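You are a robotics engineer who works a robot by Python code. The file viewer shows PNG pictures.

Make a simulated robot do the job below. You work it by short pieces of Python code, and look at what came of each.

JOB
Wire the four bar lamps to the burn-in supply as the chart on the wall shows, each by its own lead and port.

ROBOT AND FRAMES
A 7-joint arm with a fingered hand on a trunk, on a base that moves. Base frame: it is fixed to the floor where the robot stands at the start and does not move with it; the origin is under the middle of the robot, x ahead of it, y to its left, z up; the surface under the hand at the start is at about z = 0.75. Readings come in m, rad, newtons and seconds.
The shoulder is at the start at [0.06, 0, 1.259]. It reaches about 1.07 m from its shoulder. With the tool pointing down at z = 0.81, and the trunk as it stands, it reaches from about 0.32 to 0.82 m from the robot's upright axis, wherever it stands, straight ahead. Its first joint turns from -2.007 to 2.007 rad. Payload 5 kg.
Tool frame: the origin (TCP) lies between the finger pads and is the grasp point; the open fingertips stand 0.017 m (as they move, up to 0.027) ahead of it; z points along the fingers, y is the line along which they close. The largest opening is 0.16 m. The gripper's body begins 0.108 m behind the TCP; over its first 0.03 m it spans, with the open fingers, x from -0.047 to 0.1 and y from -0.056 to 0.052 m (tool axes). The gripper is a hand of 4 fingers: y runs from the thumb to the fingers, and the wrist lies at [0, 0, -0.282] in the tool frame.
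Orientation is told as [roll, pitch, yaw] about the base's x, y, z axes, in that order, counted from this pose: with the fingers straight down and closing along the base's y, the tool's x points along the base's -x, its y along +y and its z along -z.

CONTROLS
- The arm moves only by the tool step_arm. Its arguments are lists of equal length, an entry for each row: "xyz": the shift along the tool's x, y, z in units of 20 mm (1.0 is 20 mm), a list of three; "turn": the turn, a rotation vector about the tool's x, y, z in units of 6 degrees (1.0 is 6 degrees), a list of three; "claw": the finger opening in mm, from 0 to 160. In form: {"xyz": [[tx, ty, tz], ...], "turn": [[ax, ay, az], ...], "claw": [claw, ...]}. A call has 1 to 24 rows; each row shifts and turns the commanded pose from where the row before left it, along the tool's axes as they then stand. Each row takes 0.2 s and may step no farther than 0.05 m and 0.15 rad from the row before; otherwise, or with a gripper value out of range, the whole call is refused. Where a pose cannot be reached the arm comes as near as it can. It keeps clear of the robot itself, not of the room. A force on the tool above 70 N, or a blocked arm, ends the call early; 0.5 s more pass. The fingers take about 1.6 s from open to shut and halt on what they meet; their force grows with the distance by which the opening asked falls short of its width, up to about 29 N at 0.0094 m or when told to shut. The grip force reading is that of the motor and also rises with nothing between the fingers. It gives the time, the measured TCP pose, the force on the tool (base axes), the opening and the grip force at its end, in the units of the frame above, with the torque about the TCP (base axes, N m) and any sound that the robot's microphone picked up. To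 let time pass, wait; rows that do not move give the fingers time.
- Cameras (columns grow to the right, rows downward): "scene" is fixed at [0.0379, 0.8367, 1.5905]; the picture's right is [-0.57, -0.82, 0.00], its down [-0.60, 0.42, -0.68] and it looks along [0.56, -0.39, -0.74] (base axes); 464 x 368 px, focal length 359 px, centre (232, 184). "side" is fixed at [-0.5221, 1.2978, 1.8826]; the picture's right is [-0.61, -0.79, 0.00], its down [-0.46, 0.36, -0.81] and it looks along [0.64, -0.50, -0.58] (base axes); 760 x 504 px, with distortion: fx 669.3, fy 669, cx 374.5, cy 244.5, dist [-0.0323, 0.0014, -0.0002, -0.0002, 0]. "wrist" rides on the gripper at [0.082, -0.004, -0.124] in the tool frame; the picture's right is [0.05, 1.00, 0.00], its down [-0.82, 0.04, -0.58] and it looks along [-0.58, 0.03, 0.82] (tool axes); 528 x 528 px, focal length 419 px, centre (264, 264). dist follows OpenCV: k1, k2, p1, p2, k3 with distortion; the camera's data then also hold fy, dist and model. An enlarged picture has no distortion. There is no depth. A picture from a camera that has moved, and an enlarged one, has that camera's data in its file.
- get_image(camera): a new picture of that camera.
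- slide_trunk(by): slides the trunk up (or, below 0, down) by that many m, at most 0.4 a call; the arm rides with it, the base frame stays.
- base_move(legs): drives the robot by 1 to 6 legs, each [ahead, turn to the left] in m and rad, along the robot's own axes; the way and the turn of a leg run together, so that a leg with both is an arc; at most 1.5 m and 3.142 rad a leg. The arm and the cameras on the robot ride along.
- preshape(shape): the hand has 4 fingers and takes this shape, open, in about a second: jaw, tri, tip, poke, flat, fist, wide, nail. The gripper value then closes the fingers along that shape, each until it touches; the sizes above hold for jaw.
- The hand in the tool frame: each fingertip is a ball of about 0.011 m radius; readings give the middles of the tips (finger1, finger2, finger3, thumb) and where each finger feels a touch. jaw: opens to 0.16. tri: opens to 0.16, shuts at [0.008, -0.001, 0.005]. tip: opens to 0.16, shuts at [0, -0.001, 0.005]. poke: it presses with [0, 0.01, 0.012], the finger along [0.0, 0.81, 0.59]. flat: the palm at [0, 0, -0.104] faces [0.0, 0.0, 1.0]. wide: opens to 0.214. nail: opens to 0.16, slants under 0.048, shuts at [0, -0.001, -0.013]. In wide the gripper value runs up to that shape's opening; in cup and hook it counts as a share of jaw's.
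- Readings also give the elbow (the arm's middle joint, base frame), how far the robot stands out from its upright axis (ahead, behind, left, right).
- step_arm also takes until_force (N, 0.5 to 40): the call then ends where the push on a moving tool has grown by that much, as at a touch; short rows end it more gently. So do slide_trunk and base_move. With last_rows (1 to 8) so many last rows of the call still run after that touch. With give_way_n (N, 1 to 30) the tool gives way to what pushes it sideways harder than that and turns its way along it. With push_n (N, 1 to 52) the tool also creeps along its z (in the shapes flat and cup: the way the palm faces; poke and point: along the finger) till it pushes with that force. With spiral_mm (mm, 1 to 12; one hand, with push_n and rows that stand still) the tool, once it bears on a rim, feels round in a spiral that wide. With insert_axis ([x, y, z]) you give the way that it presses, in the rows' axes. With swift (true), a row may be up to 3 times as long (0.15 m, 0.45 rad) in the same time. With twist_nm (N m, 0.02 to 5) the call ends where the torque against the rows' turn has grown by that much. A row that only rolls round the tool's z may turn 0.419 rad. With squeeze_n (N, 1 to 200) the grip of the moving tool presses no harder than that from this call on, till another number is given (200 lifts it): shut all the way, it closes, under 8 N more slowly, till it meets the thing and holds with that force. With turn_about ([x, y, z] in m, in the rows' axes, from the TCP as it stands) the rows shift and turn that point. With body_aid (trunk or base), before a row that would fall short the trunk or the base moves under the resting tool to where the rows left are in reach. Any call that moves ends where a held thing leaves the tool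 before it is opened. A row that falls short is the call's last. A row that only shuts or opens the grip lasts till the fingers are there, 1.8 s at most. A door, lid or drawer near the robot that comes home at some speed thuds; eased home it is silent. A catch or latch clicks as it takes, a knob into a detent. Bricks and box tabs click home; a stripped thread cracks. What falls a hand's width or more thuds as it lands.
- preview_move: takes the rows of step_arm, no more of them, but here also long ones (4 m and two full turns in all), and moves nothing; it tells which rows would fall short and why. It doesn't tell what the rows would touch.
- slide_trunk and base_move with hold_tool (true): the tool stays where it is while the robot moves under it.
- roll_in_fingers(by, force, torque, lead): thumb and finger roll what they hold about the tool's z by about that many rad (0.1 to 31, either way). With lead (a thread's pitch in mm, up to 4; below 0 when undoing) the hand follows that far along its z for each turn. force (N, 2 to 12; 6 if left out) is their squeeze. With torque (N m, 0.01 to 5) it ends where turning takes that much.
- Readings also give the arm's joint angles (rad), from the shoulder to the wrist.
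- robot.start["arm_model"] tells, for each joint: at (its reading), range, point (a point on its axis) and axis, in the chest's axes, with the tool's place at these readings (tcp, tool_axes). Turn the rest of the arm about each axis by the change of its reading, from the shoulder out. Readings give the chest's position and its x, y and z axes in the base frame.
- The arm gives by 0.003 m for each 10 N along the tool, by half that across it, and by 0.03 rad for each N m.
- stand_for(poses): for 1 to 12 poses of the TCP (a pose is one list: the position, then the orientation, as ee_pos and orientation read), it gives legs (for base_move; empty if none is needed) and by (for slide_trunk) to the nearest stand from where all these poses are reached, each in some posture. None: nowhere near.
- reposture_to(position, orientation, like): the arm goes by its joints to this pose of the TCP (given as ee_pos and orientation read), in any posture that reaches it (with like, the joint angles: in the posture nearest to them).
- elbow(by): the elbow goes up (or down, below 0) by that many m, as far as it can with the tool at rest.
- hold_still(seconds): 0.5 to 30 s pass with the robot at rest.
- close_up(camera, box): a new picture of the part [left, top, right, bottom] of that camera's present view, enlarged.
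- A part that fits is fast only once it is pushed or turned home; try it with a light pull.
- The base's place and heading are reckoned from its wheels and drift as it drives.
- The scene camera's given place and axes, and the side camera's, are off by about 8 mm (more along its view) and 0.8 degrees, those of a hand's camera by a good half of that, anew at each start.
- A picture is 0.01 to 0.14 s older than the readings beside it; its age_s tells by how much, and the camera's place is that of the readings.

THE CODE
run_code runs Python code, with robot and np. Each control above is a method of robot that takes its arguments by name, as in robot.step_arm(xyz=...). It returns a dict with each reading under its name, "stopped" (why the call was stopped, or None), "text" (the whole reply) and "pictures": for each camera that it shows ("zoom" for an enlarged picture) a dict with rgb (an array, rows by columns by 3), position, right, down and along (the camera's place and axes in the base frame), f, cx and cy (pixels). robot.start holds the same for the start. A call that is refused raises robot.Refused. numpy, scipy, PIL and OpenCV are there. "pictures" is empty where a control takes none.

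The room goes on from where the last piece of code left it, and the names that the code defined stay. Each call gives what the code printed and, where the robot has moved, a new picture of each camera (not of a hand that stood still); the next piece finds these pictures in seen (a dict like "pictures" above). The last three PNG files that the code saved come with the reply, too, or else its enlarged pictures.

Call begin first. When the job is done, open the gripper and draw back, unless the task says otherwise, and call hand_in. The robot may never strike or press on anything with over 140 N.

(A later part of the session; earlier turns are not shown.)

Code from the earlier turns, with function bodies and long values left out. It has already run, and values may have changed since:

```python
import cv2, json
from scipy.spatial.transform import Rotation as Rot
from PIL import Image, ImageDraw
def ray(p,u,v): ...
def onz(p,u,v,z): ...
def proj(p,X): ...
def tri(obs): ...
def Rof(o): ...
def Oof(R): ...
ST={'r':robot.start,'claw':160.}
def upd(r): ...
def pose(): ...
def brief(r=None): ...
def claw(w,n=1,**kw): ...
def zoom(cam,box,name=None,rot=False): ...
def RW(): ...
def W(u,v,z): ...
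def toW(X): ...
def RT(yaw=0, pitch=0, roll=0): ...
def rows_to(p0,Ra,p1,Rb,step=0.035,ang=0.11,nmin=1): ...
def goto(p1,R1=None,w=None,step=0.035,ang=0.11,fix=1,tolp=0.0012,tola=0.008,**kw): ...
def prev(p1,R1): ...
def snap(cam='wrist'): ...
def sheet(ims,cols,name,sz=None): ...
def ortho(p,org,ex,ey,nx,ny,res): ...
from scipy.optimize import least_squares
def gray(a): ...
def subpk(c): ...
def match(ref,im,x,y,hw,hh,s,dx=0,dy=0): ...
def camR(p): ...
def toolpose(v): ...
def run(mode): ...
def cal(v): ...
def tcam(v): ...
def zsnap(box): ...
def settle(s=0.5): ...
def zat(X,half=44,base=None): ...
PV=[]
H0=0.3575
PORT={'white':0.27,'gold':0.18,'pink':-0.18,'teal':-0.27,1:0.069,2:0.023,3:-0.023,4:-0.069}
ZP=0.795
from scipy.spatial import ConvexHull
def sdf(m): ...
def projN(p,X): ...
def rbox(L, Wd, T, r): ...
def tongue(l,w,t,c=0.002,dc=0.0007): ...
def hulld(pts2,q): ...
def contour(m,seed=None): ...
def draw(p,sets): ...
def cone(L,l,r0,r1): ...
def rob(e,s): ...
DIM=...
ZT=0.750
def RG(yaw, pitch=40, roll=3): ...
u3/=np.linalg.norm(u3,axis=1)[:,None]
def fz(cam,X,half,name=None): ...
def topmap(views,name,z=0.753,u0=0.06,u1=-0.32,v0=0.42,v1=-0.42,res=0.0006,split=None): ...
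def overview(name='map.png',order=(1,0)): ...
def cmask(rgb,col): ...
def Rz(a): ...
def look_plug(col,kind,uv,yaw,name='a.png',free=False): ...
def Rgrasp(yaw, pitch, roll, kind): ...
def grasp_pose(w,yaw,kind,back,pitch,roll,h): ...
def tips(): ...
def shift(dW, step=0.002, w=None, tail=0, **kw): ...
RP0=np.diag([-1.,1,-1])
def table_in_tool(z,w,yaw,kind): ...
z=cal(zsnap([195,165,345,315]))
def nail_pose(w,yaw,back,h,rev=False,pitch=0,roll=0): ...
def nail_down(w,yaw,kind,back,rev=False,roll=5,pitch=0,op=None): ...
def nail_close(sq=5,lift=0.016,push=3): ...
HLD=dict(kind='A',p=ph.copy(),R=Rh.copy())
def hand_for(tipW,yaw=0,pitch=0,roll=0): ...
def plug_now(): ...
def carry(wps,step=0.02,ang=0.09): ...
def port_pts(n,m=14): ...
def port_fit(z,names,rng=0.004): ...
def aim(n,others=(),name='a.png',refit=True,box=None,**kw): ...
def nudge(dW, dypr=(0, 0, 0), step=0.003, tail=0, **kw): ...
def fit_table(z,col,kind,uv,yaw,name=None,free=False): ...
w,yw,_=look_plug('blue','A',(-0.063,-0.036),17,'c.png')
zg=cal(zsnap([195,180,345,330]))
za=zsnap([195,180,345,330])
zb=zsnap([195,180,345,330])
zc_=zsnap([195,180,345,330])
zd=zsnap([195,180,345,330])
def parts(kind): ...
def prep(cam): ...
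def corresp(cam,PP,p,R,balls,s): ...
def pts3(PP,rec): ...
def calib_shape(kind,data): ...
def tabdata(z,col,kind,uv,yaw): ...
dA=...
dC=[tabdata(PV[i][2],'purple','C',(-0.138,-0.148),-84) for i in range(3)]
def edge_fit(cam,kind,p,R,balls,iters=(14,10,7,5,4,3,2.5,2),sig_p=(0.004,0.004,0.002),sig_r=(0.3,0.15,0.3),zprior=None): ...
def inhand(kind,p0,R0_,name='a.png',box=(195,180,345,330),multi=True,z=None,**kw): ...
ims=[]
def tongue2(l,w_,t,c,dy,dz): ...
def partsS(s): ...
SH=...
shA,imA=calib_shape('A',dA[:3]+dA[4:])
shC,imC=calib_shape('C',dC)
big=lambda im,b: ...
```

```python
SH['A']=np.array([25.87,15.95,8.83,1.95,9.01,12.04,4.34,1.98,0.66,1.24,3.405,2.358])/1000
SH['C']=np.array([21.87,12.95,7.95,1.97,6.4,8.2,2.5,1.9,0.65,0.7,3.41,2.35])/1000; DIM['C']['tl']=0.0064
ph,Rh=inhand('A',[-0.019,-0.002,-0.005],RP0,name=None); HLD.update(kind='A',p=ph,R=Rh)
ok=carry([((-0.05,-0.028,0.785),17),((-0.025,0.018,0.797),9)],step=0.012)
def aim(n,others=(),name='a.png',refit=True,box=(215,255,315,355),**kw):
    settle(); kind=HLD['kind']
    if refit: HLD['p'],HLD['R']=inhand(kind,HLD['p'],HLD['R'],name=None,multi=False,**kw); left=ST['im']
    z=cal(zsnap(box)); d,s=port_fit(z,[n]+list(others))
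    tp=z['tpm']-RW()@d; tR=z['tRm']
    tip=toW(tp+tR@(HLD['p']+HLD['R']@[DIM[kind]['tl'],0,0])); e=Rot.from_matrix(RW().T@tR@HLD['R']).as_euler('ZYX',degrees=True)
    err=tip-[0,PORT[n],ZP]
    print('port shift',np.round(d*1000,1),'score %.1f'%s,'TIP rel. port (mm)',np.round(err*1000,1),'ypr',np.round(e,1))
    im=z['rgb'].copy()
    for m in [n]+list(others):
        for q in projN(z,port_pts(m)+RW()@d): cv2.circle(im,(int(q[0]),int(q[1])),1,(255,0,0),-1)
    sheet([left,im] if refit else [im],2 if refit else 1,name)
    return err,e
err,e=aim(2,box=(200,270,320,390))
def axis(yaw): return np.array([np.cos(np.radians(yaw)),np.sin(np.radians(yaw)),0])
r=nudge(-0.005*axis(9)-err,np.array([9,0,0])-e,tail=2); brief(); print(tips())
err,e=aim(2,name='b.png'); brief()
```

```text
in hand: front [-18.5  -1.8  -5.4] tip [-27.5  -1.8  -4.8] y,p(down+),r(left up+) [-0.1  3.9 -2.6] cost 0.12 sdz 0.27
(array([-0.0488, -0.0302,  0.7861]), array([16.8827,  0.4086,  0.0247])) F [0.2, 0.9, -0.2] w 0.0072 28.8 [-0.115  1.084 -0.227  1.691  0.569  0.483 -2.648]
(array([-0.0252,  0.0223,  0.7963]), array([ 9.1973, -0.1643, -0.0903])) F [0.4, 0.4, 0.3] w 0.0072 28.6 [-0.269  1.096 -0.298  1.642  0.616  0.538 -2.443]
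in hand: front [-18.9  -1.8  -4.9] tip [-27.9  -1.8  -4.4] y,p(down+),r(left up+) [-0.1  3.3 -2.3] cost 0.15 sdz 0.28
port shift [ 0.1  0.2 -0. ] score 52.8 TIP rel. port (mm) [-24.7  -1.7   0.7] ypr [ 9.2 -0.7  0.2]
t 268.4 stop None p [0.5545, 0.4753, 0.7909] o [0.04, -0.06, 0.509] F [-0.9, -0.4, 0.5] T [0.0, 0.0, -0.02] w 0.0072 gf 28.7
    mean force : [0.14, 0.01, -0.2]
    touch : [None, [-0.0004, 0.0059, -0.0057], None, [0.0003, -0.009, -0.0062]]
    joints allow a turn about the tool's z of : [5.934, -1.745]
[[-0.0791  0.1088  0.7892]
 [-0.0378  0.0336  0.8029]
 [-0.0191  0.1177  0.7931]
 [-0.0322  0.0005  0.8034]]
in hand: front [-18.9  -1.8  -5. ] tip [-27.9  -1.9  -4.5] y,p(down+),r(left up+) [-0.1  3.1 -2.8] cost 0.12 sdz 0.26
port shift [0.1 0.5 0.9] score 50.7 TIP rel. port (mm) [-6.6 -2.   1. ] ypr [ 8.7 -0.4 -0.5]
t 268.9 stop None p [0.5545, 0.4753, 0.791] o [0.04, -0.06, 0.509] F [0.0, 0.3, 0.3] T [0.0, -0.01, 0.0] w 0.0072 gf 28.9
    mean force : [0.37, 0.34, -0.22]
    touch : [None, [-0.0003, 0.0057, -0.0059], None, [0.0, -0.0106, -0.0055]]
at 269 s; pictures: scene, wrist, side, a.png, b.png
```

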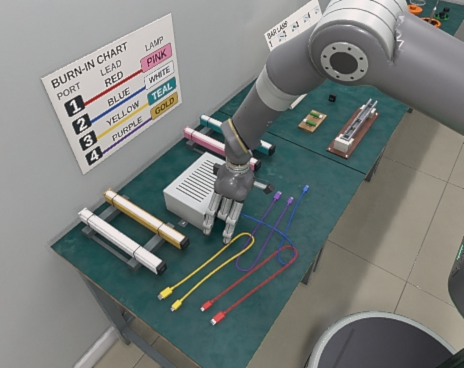

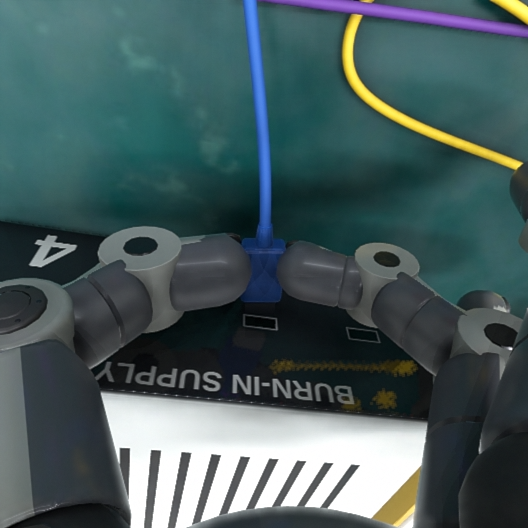

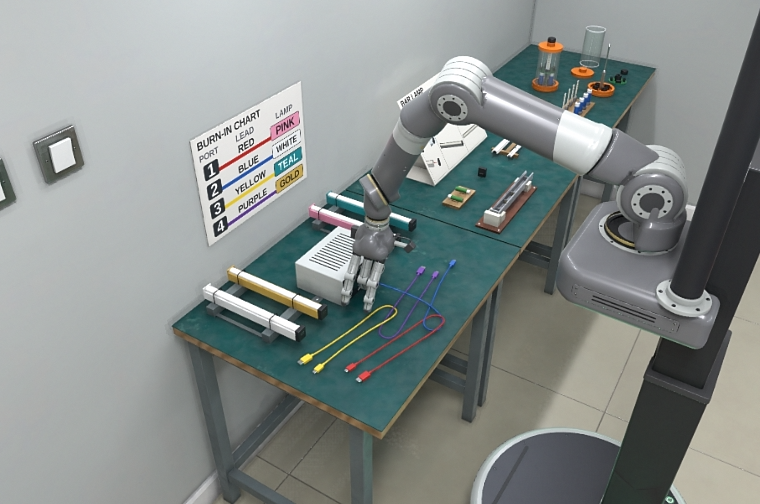

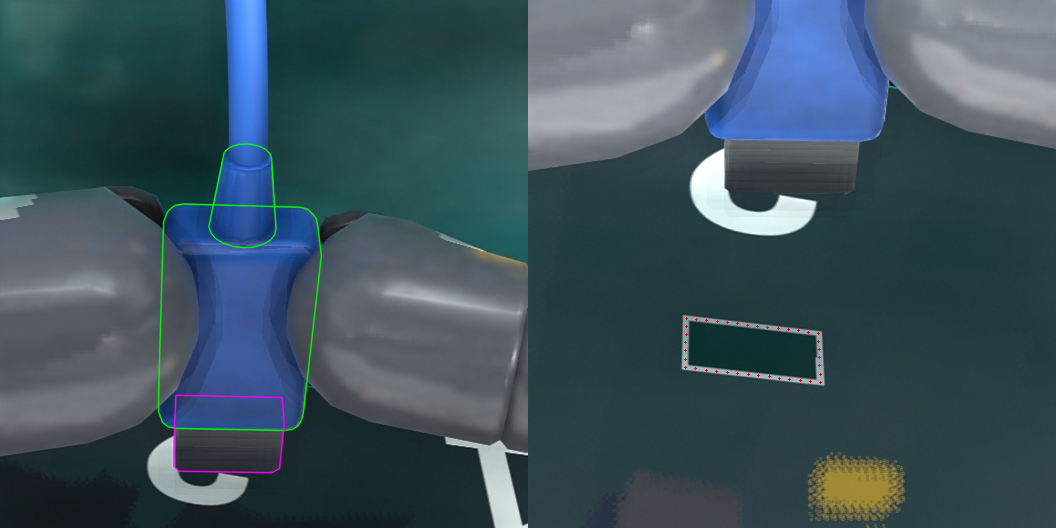

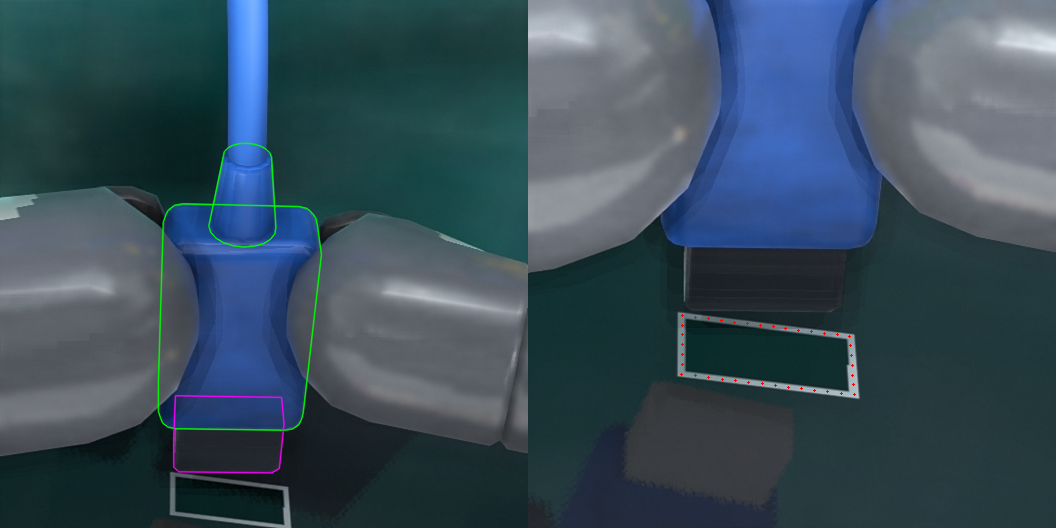

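```python
r=nudge([0,0.0007,0],tail=1)
r=nudge(0.012*axis(9),step=0.0006,until_force=3); brief()
err,e=aim(2,name='b.png'); brief(); print(tips())
```

```text
t 273.1 stop stopped in row 16: the force on the tool changed by as much as was asked; the commanded pose now lies on the row's line, as far along as the tool got p [0.5617, 0.4788, 0.7903] o [0.04, -0.06, 0.509] F [-1.4, 0.7, 0.7] T [0.0, 0.01, 0.01] w 0.0071 gf 29.2
    touch : [None, [0.0003, 0.0069, -0.006], None, [-0.0003, -0.0093, -0.0061]]
    joints allow a turn about the tool's z of : [5.934, -1.745]
    stopped in row 16 : the force on the tool changed by as much as was asked; the commanded pose now lies on the row's line, as far along as the tool got
in hand: front [-19.2  -1.6  -4.2] tip [-28.2  -1.6  -3.8] y,p(down+),r(left up+) [-0.2  3.  -2.8] cost 0.21 sdz 0.28
port shift [-0.  -0.2 -0.2] score 29.1 TIP rel. port (mm) [ 1.4 -0.2  0.8] ypr [ 8.6 -0.5 -0.5]
t 273.6 stop None p [0.5617, 0.4788, 0.7903] o [0.04, -0.06, 0.509] F [-1.4, -0.9, 0.0] T [-0.02, -0.01, 0.0] w 0.0071 gf 28.8
    mean force : [-0.76, -0.48, 0.0]
    touch : [None, [-0.0002, 0.0069, -0.0058], None, [-0.0003, -0.0088, -0.0061]]
[[-0.0691  0.1085  0.7882]
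 [-0.0298  0.0343  0.8023]
 [-0.0111  0.1185  0.7925]
 [-0.0243  0.0013  0.8028]]
at 274 s; pictures: scene, wrist, side, b.png
```

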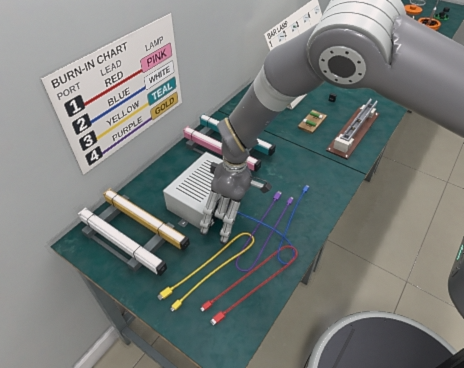

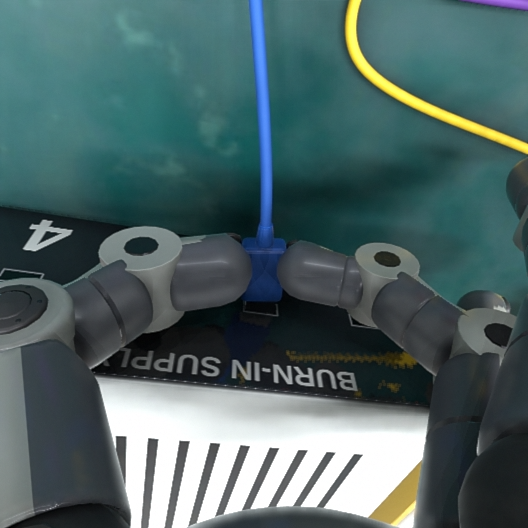

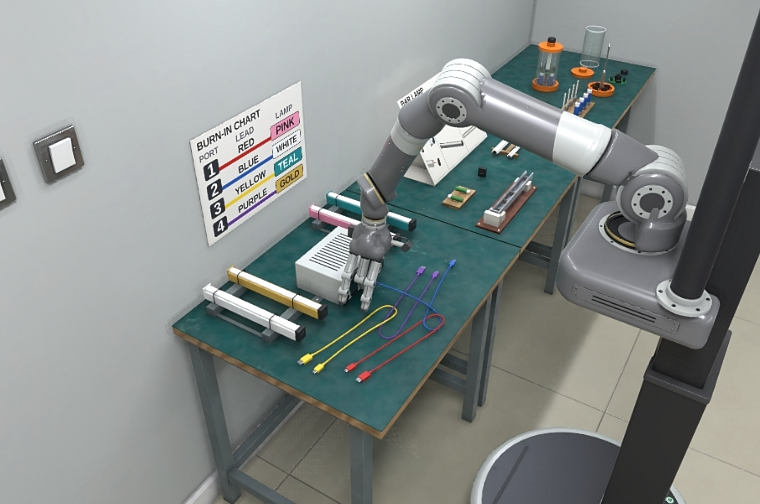

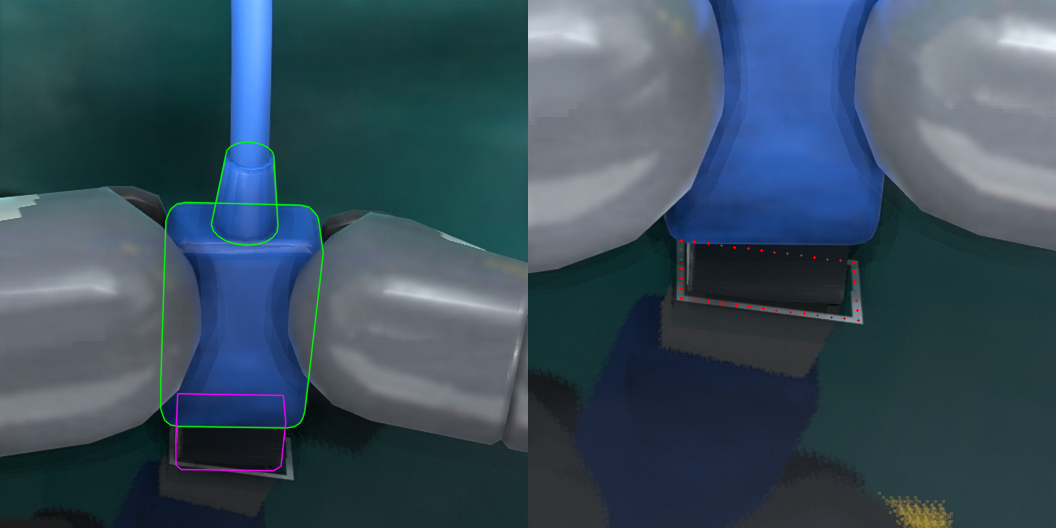

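```python
ims=[]
for i in range(3):
    r=nudge([0.0025,0,0],step=0.0005,until_force=7); brief()
    err,e=aim(2,name='t.png'); brief(); ims.append(np.array(Image.open('t.png'))[:,528:])
    if np.linalg.norm(ST['r']['mean force'])>7: break
sheet(ims,3,'b.png')
```

```text
t 275.0 stop None p [0.5625, 0.4796, 0.791] o [0.04, -0.06, 0.509] F [-3.6, -0.7, -0.1] T [0.03, -0.08, 0.05] w 0.0071 gf 28.9
    touch : [None, [0.0005, 0.0069, -0.006], [-0.0408, 0.0753, -0.0394], [-0.0002, -0.0089, -0.0057]]
    joints allow a turn about the tool's z of : [5.934, -1.571]
in hand: front [-18.8  -1.6  -4.6] tip [-27.8  -1.6  -4.1] y,p(down+),r(left up+) [-0.1  3.5 -2.9] cost 0.27 sdz 0.31
port shift [-0.1  0.3 -0.1] score 26.4 TIP rel. port (mm) [ 1.7 -0.1  1. ] ypr [ 8.8  0.1 -0.5]
t 275.5 stop None p [0.5625, 0.4796, 0.791] o [0.04, -0.06, 0.509] F [-3.5, -1.6, 1.6] T [0.02, -0.02, 0.05] w 0.0071 gf 29.1
    mean force : [-3.54, -1.27, 0.6]
    touch : [None, [0.0, 0.0072, -0.0056], [-0.0403, 0.0763, -0.0385], [-0.0007, -0.0093, -0.006]]
t 277.2 stop None p [0.5635, 0.4801, 0.7906] o [0.045, -0.058, 0.516] F [-8.9, -2.8, 0.0] T [0.04, -0.09, 0.17] w 0.007 gf 28.9
    touch : [None, [-0.0012, 0.0065, -0.0053], [-0.04, 0.0774, -0.0387], [0.0008, -0.0092, -0.0063]]
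    joints allow a turn about the tool's z of : [5.934, -1.571]
in hand: front [-19.1  -1.4  -4.2] tip [-28.1  -1.5  -3.8] y,p(down+),r(left up+) [-0.1  2.6 -3.2] cost 0.31 sdz 0.33
port shift [-0.2  0.8 -0.3] score 24.1 TIP rel. port (mm) [ 2.8 -0.   1.6] ypr [ 9.2 -0.7 -0.7]
t 277.7 stop None p [0.5636, 0.4801, 0.7906] o [0.045, -0.058, 0.516] F [-9.2, -3.5, -0.7] T [0.01, -0.11, 0.17] w 0.007 gf 29.1
    mean force : [-9.14, -2.8, -0.37]
    touch : [None, [-0.0019, 0.0067, -0.0068], [-0.0397, 0.077, -0.0392], [0.0009, -0.0094, -0.0055]]
at 278 s; pictures: scene, wrist, side, t.png, b.png
```

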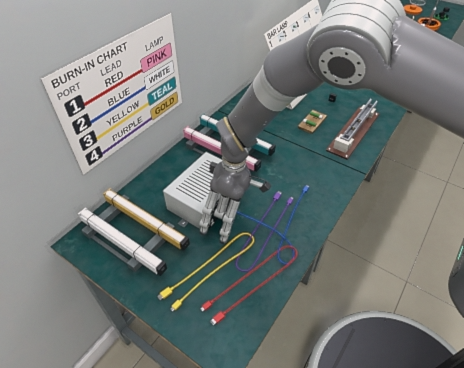

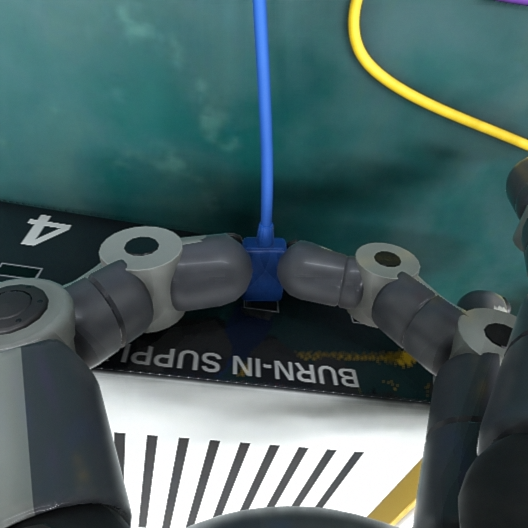

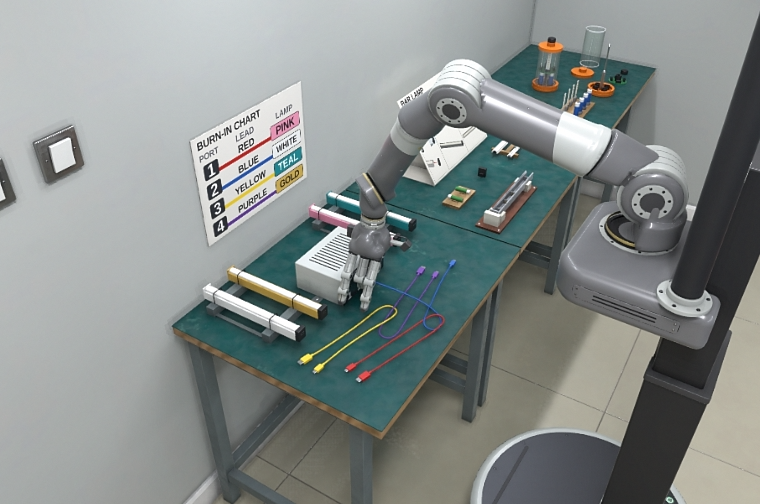

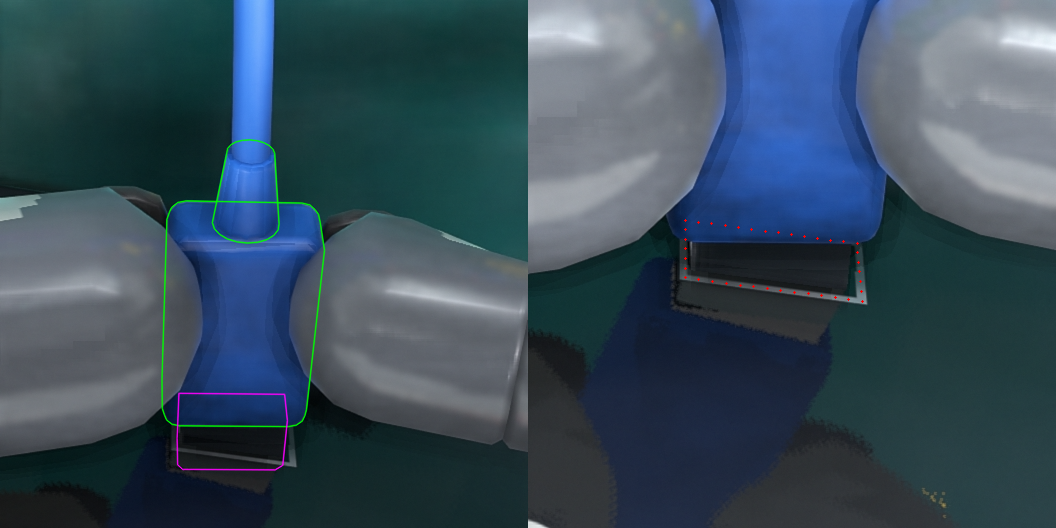

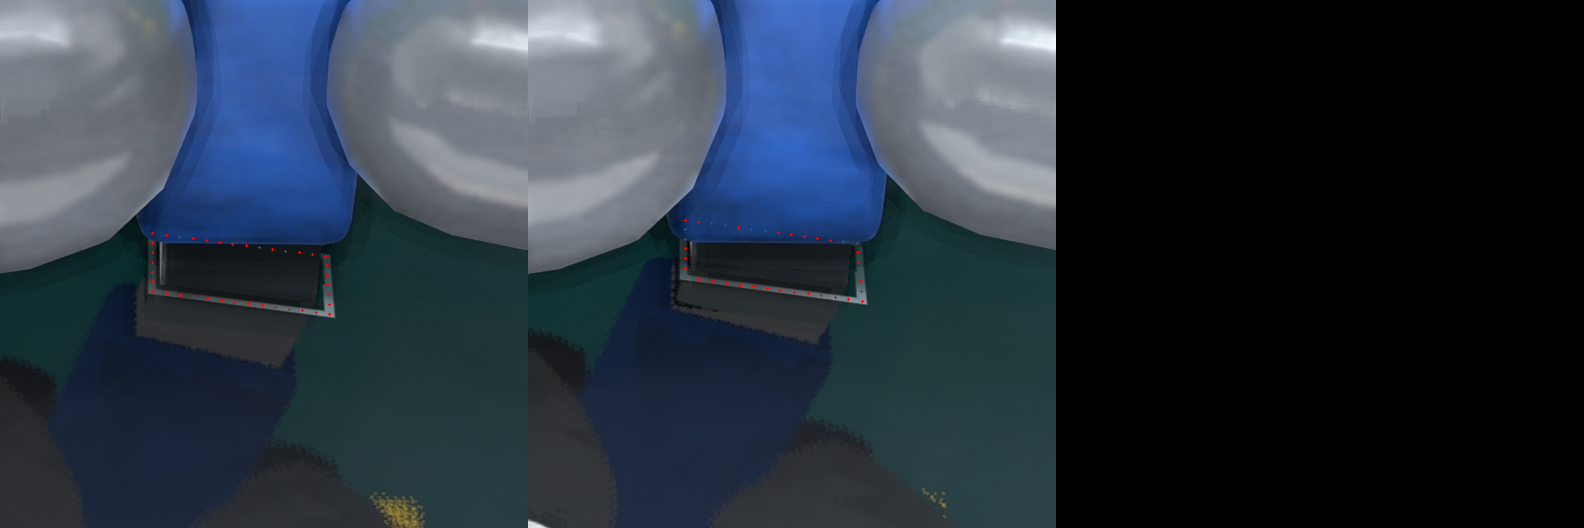

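```python
def shot(box=(195,200,345,350)): return zsnap(box)['rgb']
ims=[shot()]
r=nudge([-0.002,0,0],step=0.001,tail=2); brief(); ims.append(shot())
r=claw(0,6,squeeze_n=4); brief(); print(r['fingertips']); ims.append(shot())
r=nudge([0,0,0],(-4,0,0),tail=2); brief(); ims.append(shot())
r=nudge([0.002,0,0],step=0.0005,tail=2); brief(); ims.append(shot())
sheet(ims,3,'b.png')
```

```text
t 278.8 stop None p [0.5636, 0.4801, 0.7906] o [0.042, -0.059, 0.517] F [-4.1, -1.5, -0.6] T [0.08, -0.08, 0.13] w 0.007 gf 28.8
    mean force : [-4.42, -0.68, -0.79]
    touch : [None, [-0.0003, 0.0069, -0.0057], [-0.0399, 0.0752, -0.0387], [0.0008, -0.0091, -0.0052]]
    joints allow a turn about the tool's z of : [5.934, -1.571]
t 280.5 stop None p [0.5639, 0.4801, 0.7909] o [0.044, -0.06, 0.515] F [-4.0, -0.6, 0.9] T [0.03, -0.05, 0.01] w 0.0082 gf 3.9
    mean force : [-3.63, -1.19, 0.36]
    touch : [None, [0.0003, 0.0075, -0.0072], None, [0.0023, -0.0091, -0.0051]]
    joints allow a turn about the tool's z of : [5.934, -1.571]
[[0.0295, 0.1004, 0.0016], [0.0005, 0.0144, -0.011], [-0.0308, 0.101, 0.0011], [-0.0002, -0.0186, -0.0133]]
t 281.9 stop None p [0.5636, 0.4811, 0.7922] o [0.042, -0.063, 0.447] F [-1.6, 1.1, -0.5] T [-0.04, -0.07, 0.08] w 0.0079 gf 4.4
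    mean force : [-1.32, 0.34, -0.02]
    touch : [None, [0.0006, 0.0072, -0.0059], [-0.0342, 0.0772, -0.0377], [0.0054, -0.009, -0.0033]]
    joints allow a turn about the tool's z of : [5.934, -1.745]
t 283.4 stop None p [0.5648, 0.4823, 0.7911] o [0.044, -0.065, 0.451] F [-3.3, -0.5, 1.4] T [0.08, -0.09, 0.14] w 0.0079 gf 3.8
    mean force : [-3.08, -0.01, 2.12]
    touch : [None, [0.0003, 0.007, -0.0026], [-0.0321, 0.0764, -0.0391], [0.0012, -0.0086, -0.0015]]
    joints allow a turn about the tool's z of : [5.76, -1.745]
at 283 s; pictures: scene, wrist, side, b.png
```

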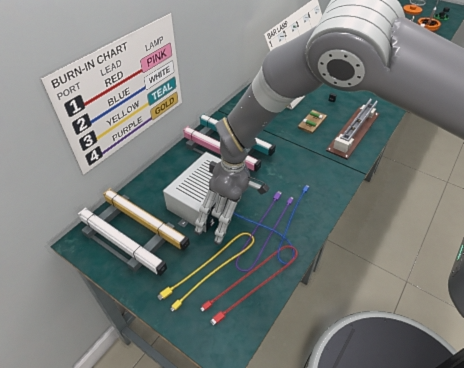

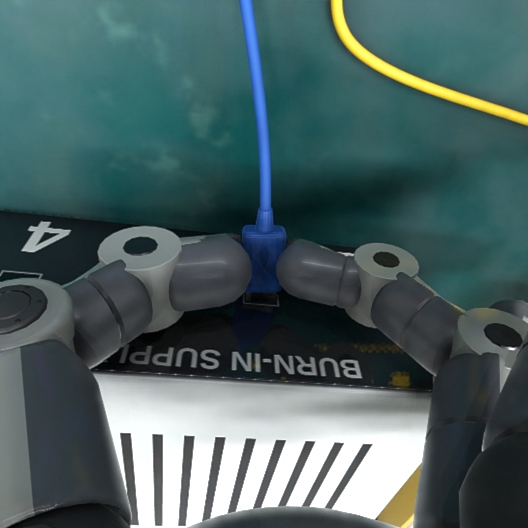

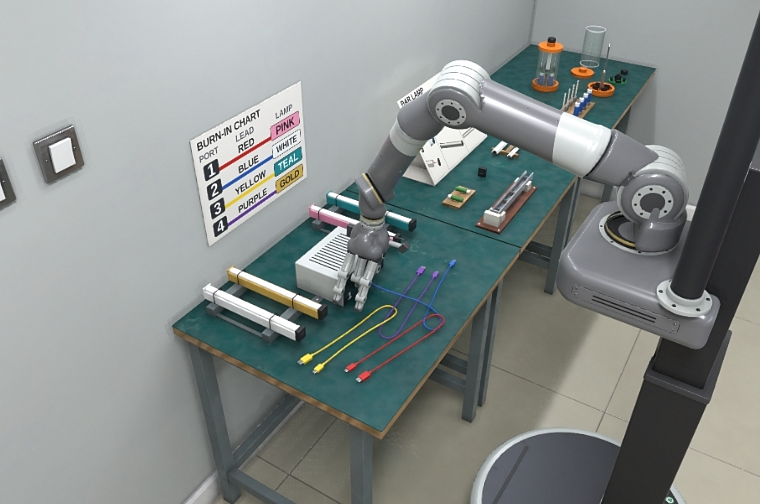

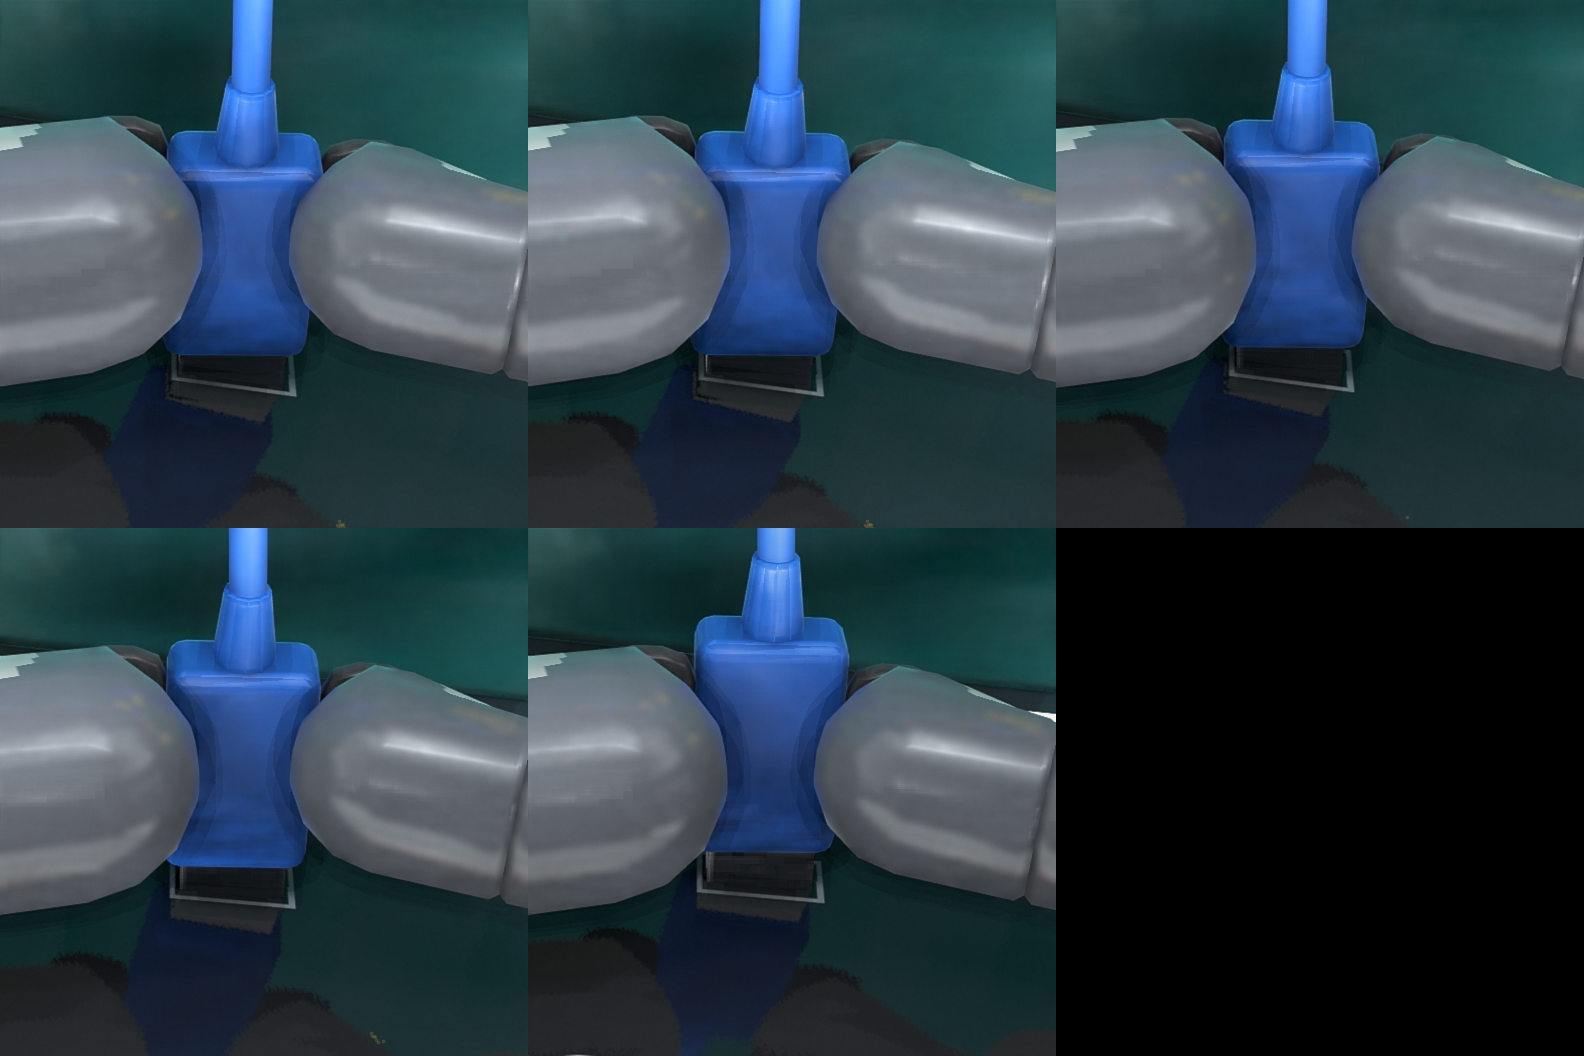

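```python
r=nudge([-0.001,0,0],step=0.001,tail=1); brief()
r=claw(0,6,squeeze_n=200); brief(); print(r['fingertips'])
HLD['p'],HLD['R']=inhand('A',[-0.016,-0.002,-0.003],RP0,name='a.png')
err,e=aim(2,name='b.png',refit=False); brief()
fz('side',W(-0.02,0.03,0.80),42,'c.png')
```

```text
t 284.1 stop None p [0.5647, 0.4822, 0.7911] o [0.044, -0.065, 0.451] F [0.6, 1.7, 2.6] T [0.05, -0.04, 0.08] w 0.0079 gf 3.7
    touch : [None, [0.0012, 0.0067, -0.0018], [-0.0321, 0.0767, -0.0393], [0.0015, -0.0096, -0.0022]]
    joints allow a turn about the tool's z of : [5.76, -1.745]
t 285.4 stop None p [0.5648, 0.483, 0.7912] o [0.039, -0.064, 0.449] F [-0.1, 2.3, 3.9] T [-0.16, -0.16, 0.06] w 0.005 gf 29.3
    mean force : [-0.19, 1.94, 3.21]
    touch : [None, [0.0038, 0.0058, -0.0021], [-0.0323, 0.0759, -0.039], [0.001, -0.01, -0.0011]]
    joints allow a turn about the tool's z of : [5.76, -1.745]
[[0.0301, 0.0966, 0.0045], [0.0, 0.0124, -0.011], [-0.03, 0.1018, 0.0009], [-0.0002, -0.0186, -0.0133]]
in hand: front [-16.6  -1.9  -2.1] tip [-25.6  -1.8  -3.1] y,p(down+),r(left up+) [ 0.6 -6.2 -2.9] cost 0.29 sdz 0.22
port shift [ 0.1  0.8 -0.7] score 31.0 TIP rel. port (mm) [2.9 0.2 0.9] ypr [ 5.6 -9.9 -0.7]
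t 285.9 stop None p [0.5647, 0.483, 0.7912] o [0.039, -0.064, 0.449] F [-0.7, 2.1, 3.9] T [-0.14, -0.12, 0.04] w 0.0049 gf 29.2
    mean force : [-1.0, 2.2, 4.03]
    touch : [None, [0.0047, 0.0058, -0.0019], [-0.033, 0.0764, -0.0391], [0.0027, -0.0102, -0.0014]]
at 286 s; pictures: scene, wrist, side, a.png, b.png, c.png
```

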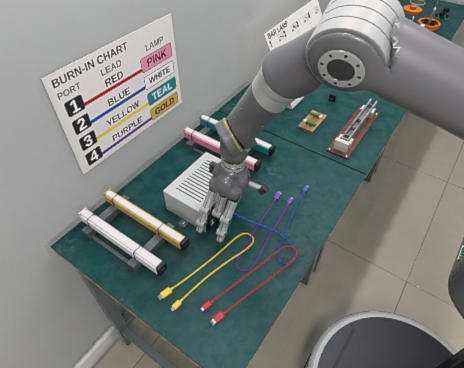

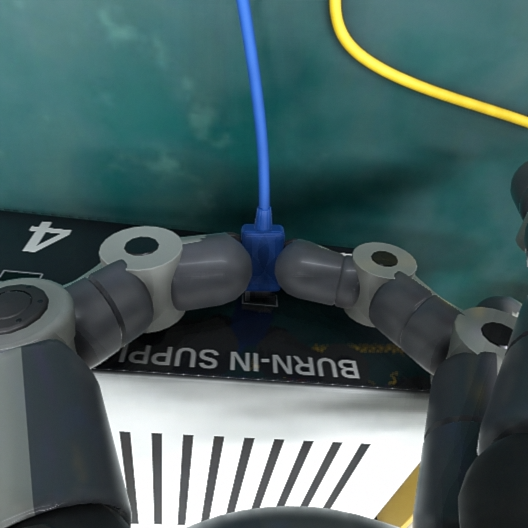

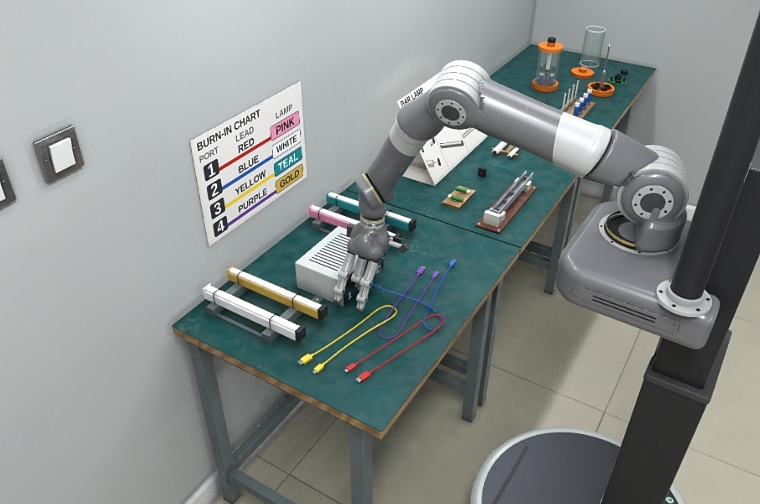

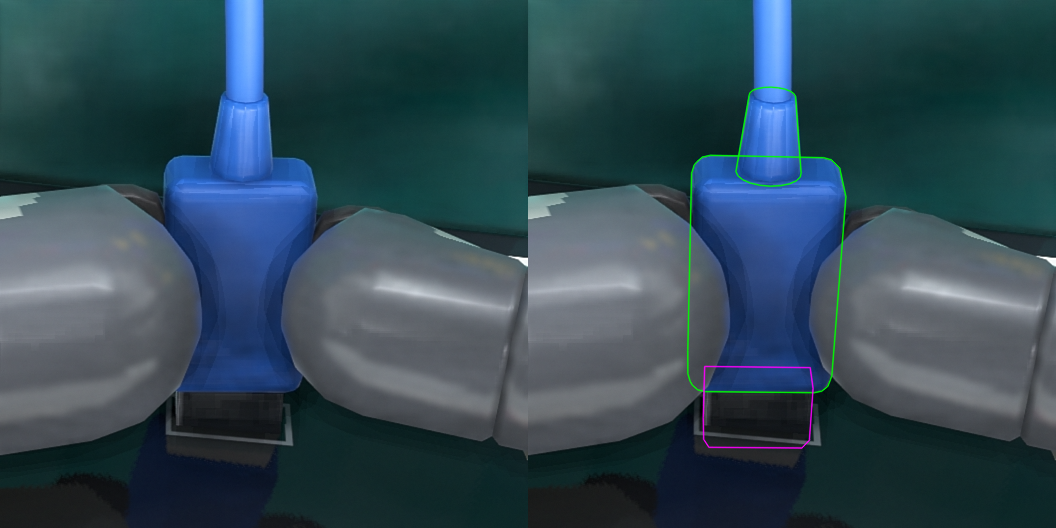

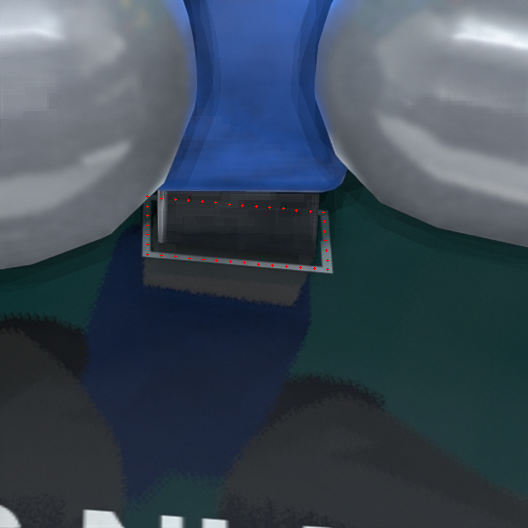

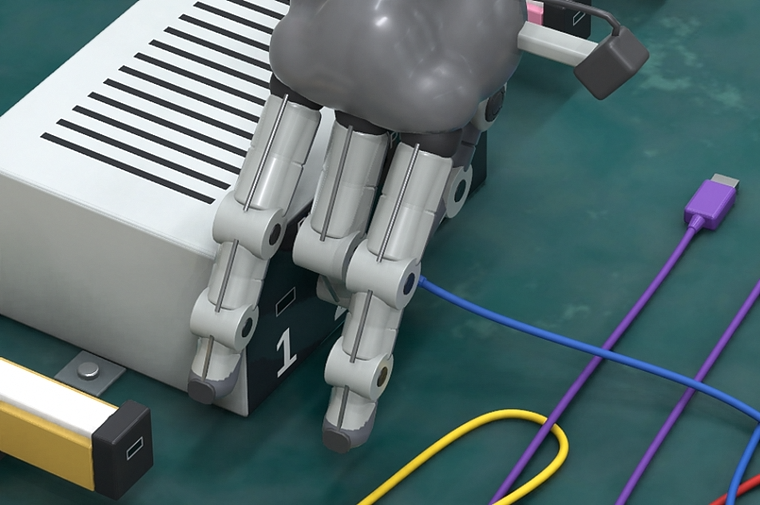

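```python
ims=[]
r=nudge([0,0,0],(0,4,0),tail=2); brief(); ims.append(shot())
r=nudge([0,0,0],(-2,4,0),tail=2); brief(); ims.append(shot())
r=nudge([0,0,0],(-2,0,0),tail=2); brief(); ims.append(shot())
err,e=aim(2,name='a.png'); brief()
sheet(ims,3,'b.png')
```

```text
t 287.2 stop None p [0.5634, 0.4832, 0.7939] o [0.047, 0.002, 0.452] F [-2.7, 2.9, 1.7] T [-0.03, -0.21, 0.3] w 0.0047 gf 28.3
    mean force : [-2.13, 1.57, 2.11]
    touch : [None, [0.0058, 0.0058, -0.0021], [-0.0309, 0.0751, -0.0379], [0.003, -0.0104, -0.0013]]
    joints allow a turn about the tool's z of : [5.76, -1.571]
t 288.5 stop None p [0.5643, 0.4836, 0.7948] o [0.055, 0.074, 0.417] F [-3.6, 1.1, 3.3] T [0.06, -0.23, 0.27] w 0.0046 gf 28.8
    mean force : [-2.58, 1.82, 4.1]
    touch : [None, [0.0062, 0.0068, -0.0023], [-0.0299, 0.0763, -0.0379], [0.0038, -0.0101, -0.0009]]
    joints allow a turn about the tool's z of : [5.76, -1.571]
t 289.4 stop None p [0.5632, 0.4844, 0.7942] o [0.055, 0.072, 0.386] F [-3.1, 0.1, 3.5] T [0.0, -0.21, 0.41] w 0.0047 gf 29.3
    mean force : [-2.58, 1.44, 3.89]
    touch : [None, [0.0053, 0.0064, -0.0016], [-0.0298, 0.0772, -0.0373], [0.003, -0.01, -0.001]]
    joints allow a turn about the tool's z of : [5.76, -1.571]
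in hand: front [-13.7  -2.4  -5. ] tip [-22.7  -2.3  -4.9] y,p(down+),r(left up+) [ 0.5  0.8 -1.1] cost 0.32 sdz 0.31
port shift [-0.4  0.5 -0.3] score 22.5 TIP rel. port (mm) [-0.4 -0.1  3. ] ypr [2.2 5.  2.2]
t 289.9 stop None p [0.5632, 0.4844, 0.7942] o [0.055, 0.072, 0.386] F [-4.2, 1.7, 3.8] T [-0.01, -0.21, 0.35] w 0.0047 gf 28.5
    mean force : [-2.71, 1.4, 3.66]
    touch : [None, [0.0062, 0.0055, -0.0023], [-0.03, 0.0767, -0.0384], [0.0032, -0.0104, -0.0014]]
at 290 s; pictures: scene, wrist, side, a.png, b.png
```

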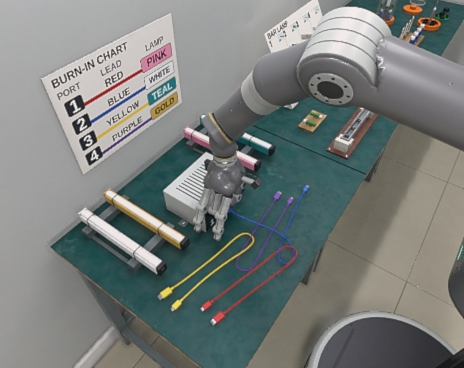

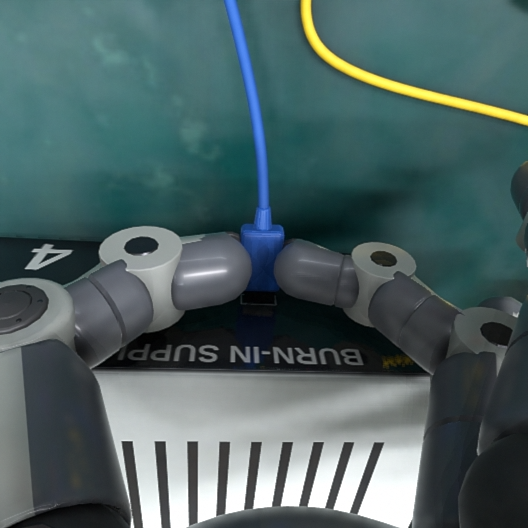

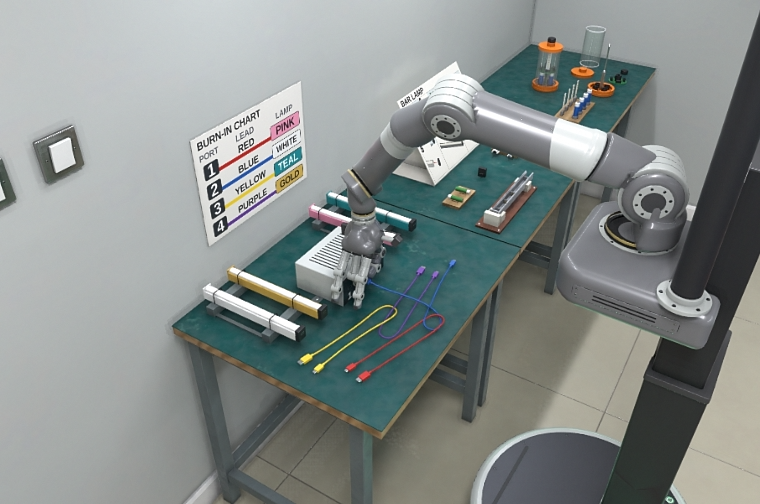

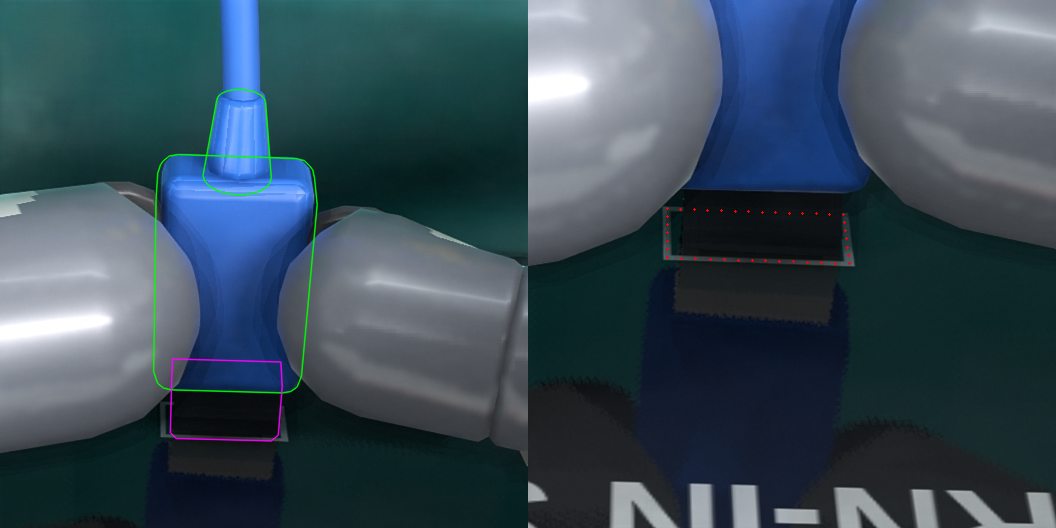

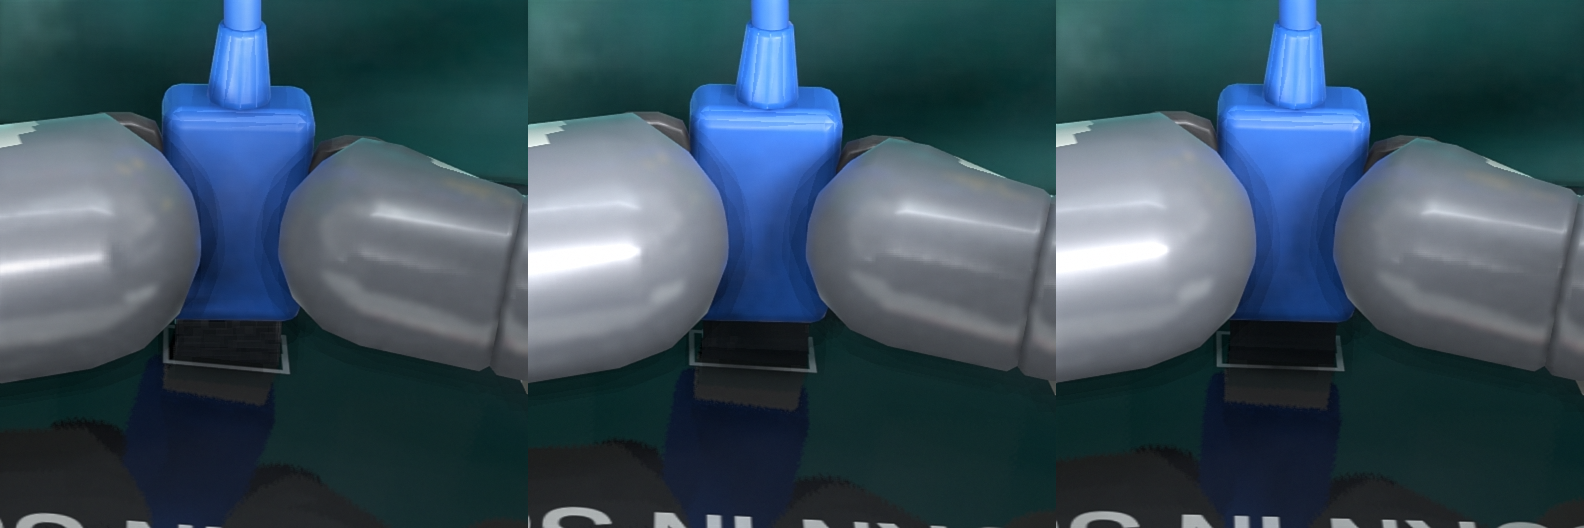

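```python
HLD['p']=np.array([-0.0166,-0.0021,-0.0021]); HLD['R']=RP0@Rot.from_euler('ZYX',[0.6,-6.0,-1.5],degrees=True).as_matrix()
ims=[]
for i in range(6):
    r=nudge([0.002,0,0],step=0.0007,tail=2); brief(); ims.append(shot())
    if np.linalg.norm(r['mean force'])>18 or r['stopped']: break
sheet(ims,3,'b.png')
err,e=aim(2,name='a.png',refit=False)
```

```text
t 291.0 stop None p [0.5632, 0.4843, 0.794] o [0.055, 0.072, 0.386] F [-7.5, 1.9, 4.7] T [0.02, -0.23, 0.37] w 0.0047 gf 29.0
    mean force : [-7.43, 1.54, 4.76]
    touch : [None, [0.0058, 0.0061, -0.0018], [-0.0296, 0.0765, -0.038], [0.0045, -0.0102, -0.0014]]
    joints allow a turn about the tool's z of : [5.76, -1.571]
t 292.1 stop None p [0.5632, 0.4844, 0.7937] o [0.06, 0.073, 0.386] F [-12.8, -0.1, 8.0] T [0.14, -0.27, 0.35] w 0.0048 gf 28.5
    mean force : [-12.27, -0.81, 7.83]
    touch : [None, [0.005, 0.0055, -0.0017], [-0.03, 0.0775, -0.0394], [0.0031, -0.0094, -0.0014]]
    joints allow a turn about the tool's z of : [5.76, -1.571]
t 293.2 stop None p [0.5635, 0.4847, 0.7938] o [0.058, 0.076, 0.382] F [-15.0, -3.2, 7.9] T [0.09, -0.29, 0.25] w 0.0047 gf 29.2
    mean force : [-15.09, -4.1, 7.09]
    touch : [None, [0.0051, 0.0058, -0.0024], [-0.0305, 0.0772, -0.0393], [0.0023, -0.01, -0.0005]]
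    joints allow a turn about the tool's z of : [5.76, -1.571]
t 294.3 stop None p [0.567, 0.486, 0.7945] o [0.058, 0.078, 0.382] F [-9.7, -0.9, 3.5] T [0.06, -0.28, 0.26] w 0.0043 gf 29.0
    mean force : [-10.87, -1.55, 4.06]
    touch : [None, [0.0046, 0.0051, -0.0019], [-0.0297, 0.0774, -0.038], [0.0014, -0.0099, -0.0003]]
    joints allow a turn about the tool's z of : [5.76, -1.571]
t 295.6 stop None p [0.5673, 0.4861, 0.7943] o [0.058, 0.076, 0.382] F [-13.1, -2.0, 6.6] T [0.07, -0.24, 0.3] w 0.0041 gf 29.0
    mean force : [-13.21, -2.14, 6.35]
    touch : [None, [0.0004, 0.0058, -0.0018], [-0.0298, 0.0766, -0.039], [-0.0006, -0.0099, -0.0023]]
    joints allow a turn about the tool's z of : [5.76, -1.571]
t 296.7 stop None p [0.5686, 0.4867, 0.7948] o [0.058, 0.078, 0.38] F [-18.2, -3.8, 5.6] T [0.01, -0.27, 0.2] w 0.0041 gf 28.8
    mean force : [-18.09, -4.01, 5.73]
    touch : [None, [0.0004, 0.0056, -0.002], [-0.0308, 0.0767, -0.0394], [-0.0005, -0.0092, -0.0023]]
    joints allow a turn about the tool's z of : [5.76, -1.571]
port shift [-0.   1.   0.3] score 17.0 TIP rel. port (mm) [8.3 0.5 0.3] ypr [ 1.6 -1.5  1.8]
at 297 s; pictures: scene, wrist, side, b.png, a.png
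```

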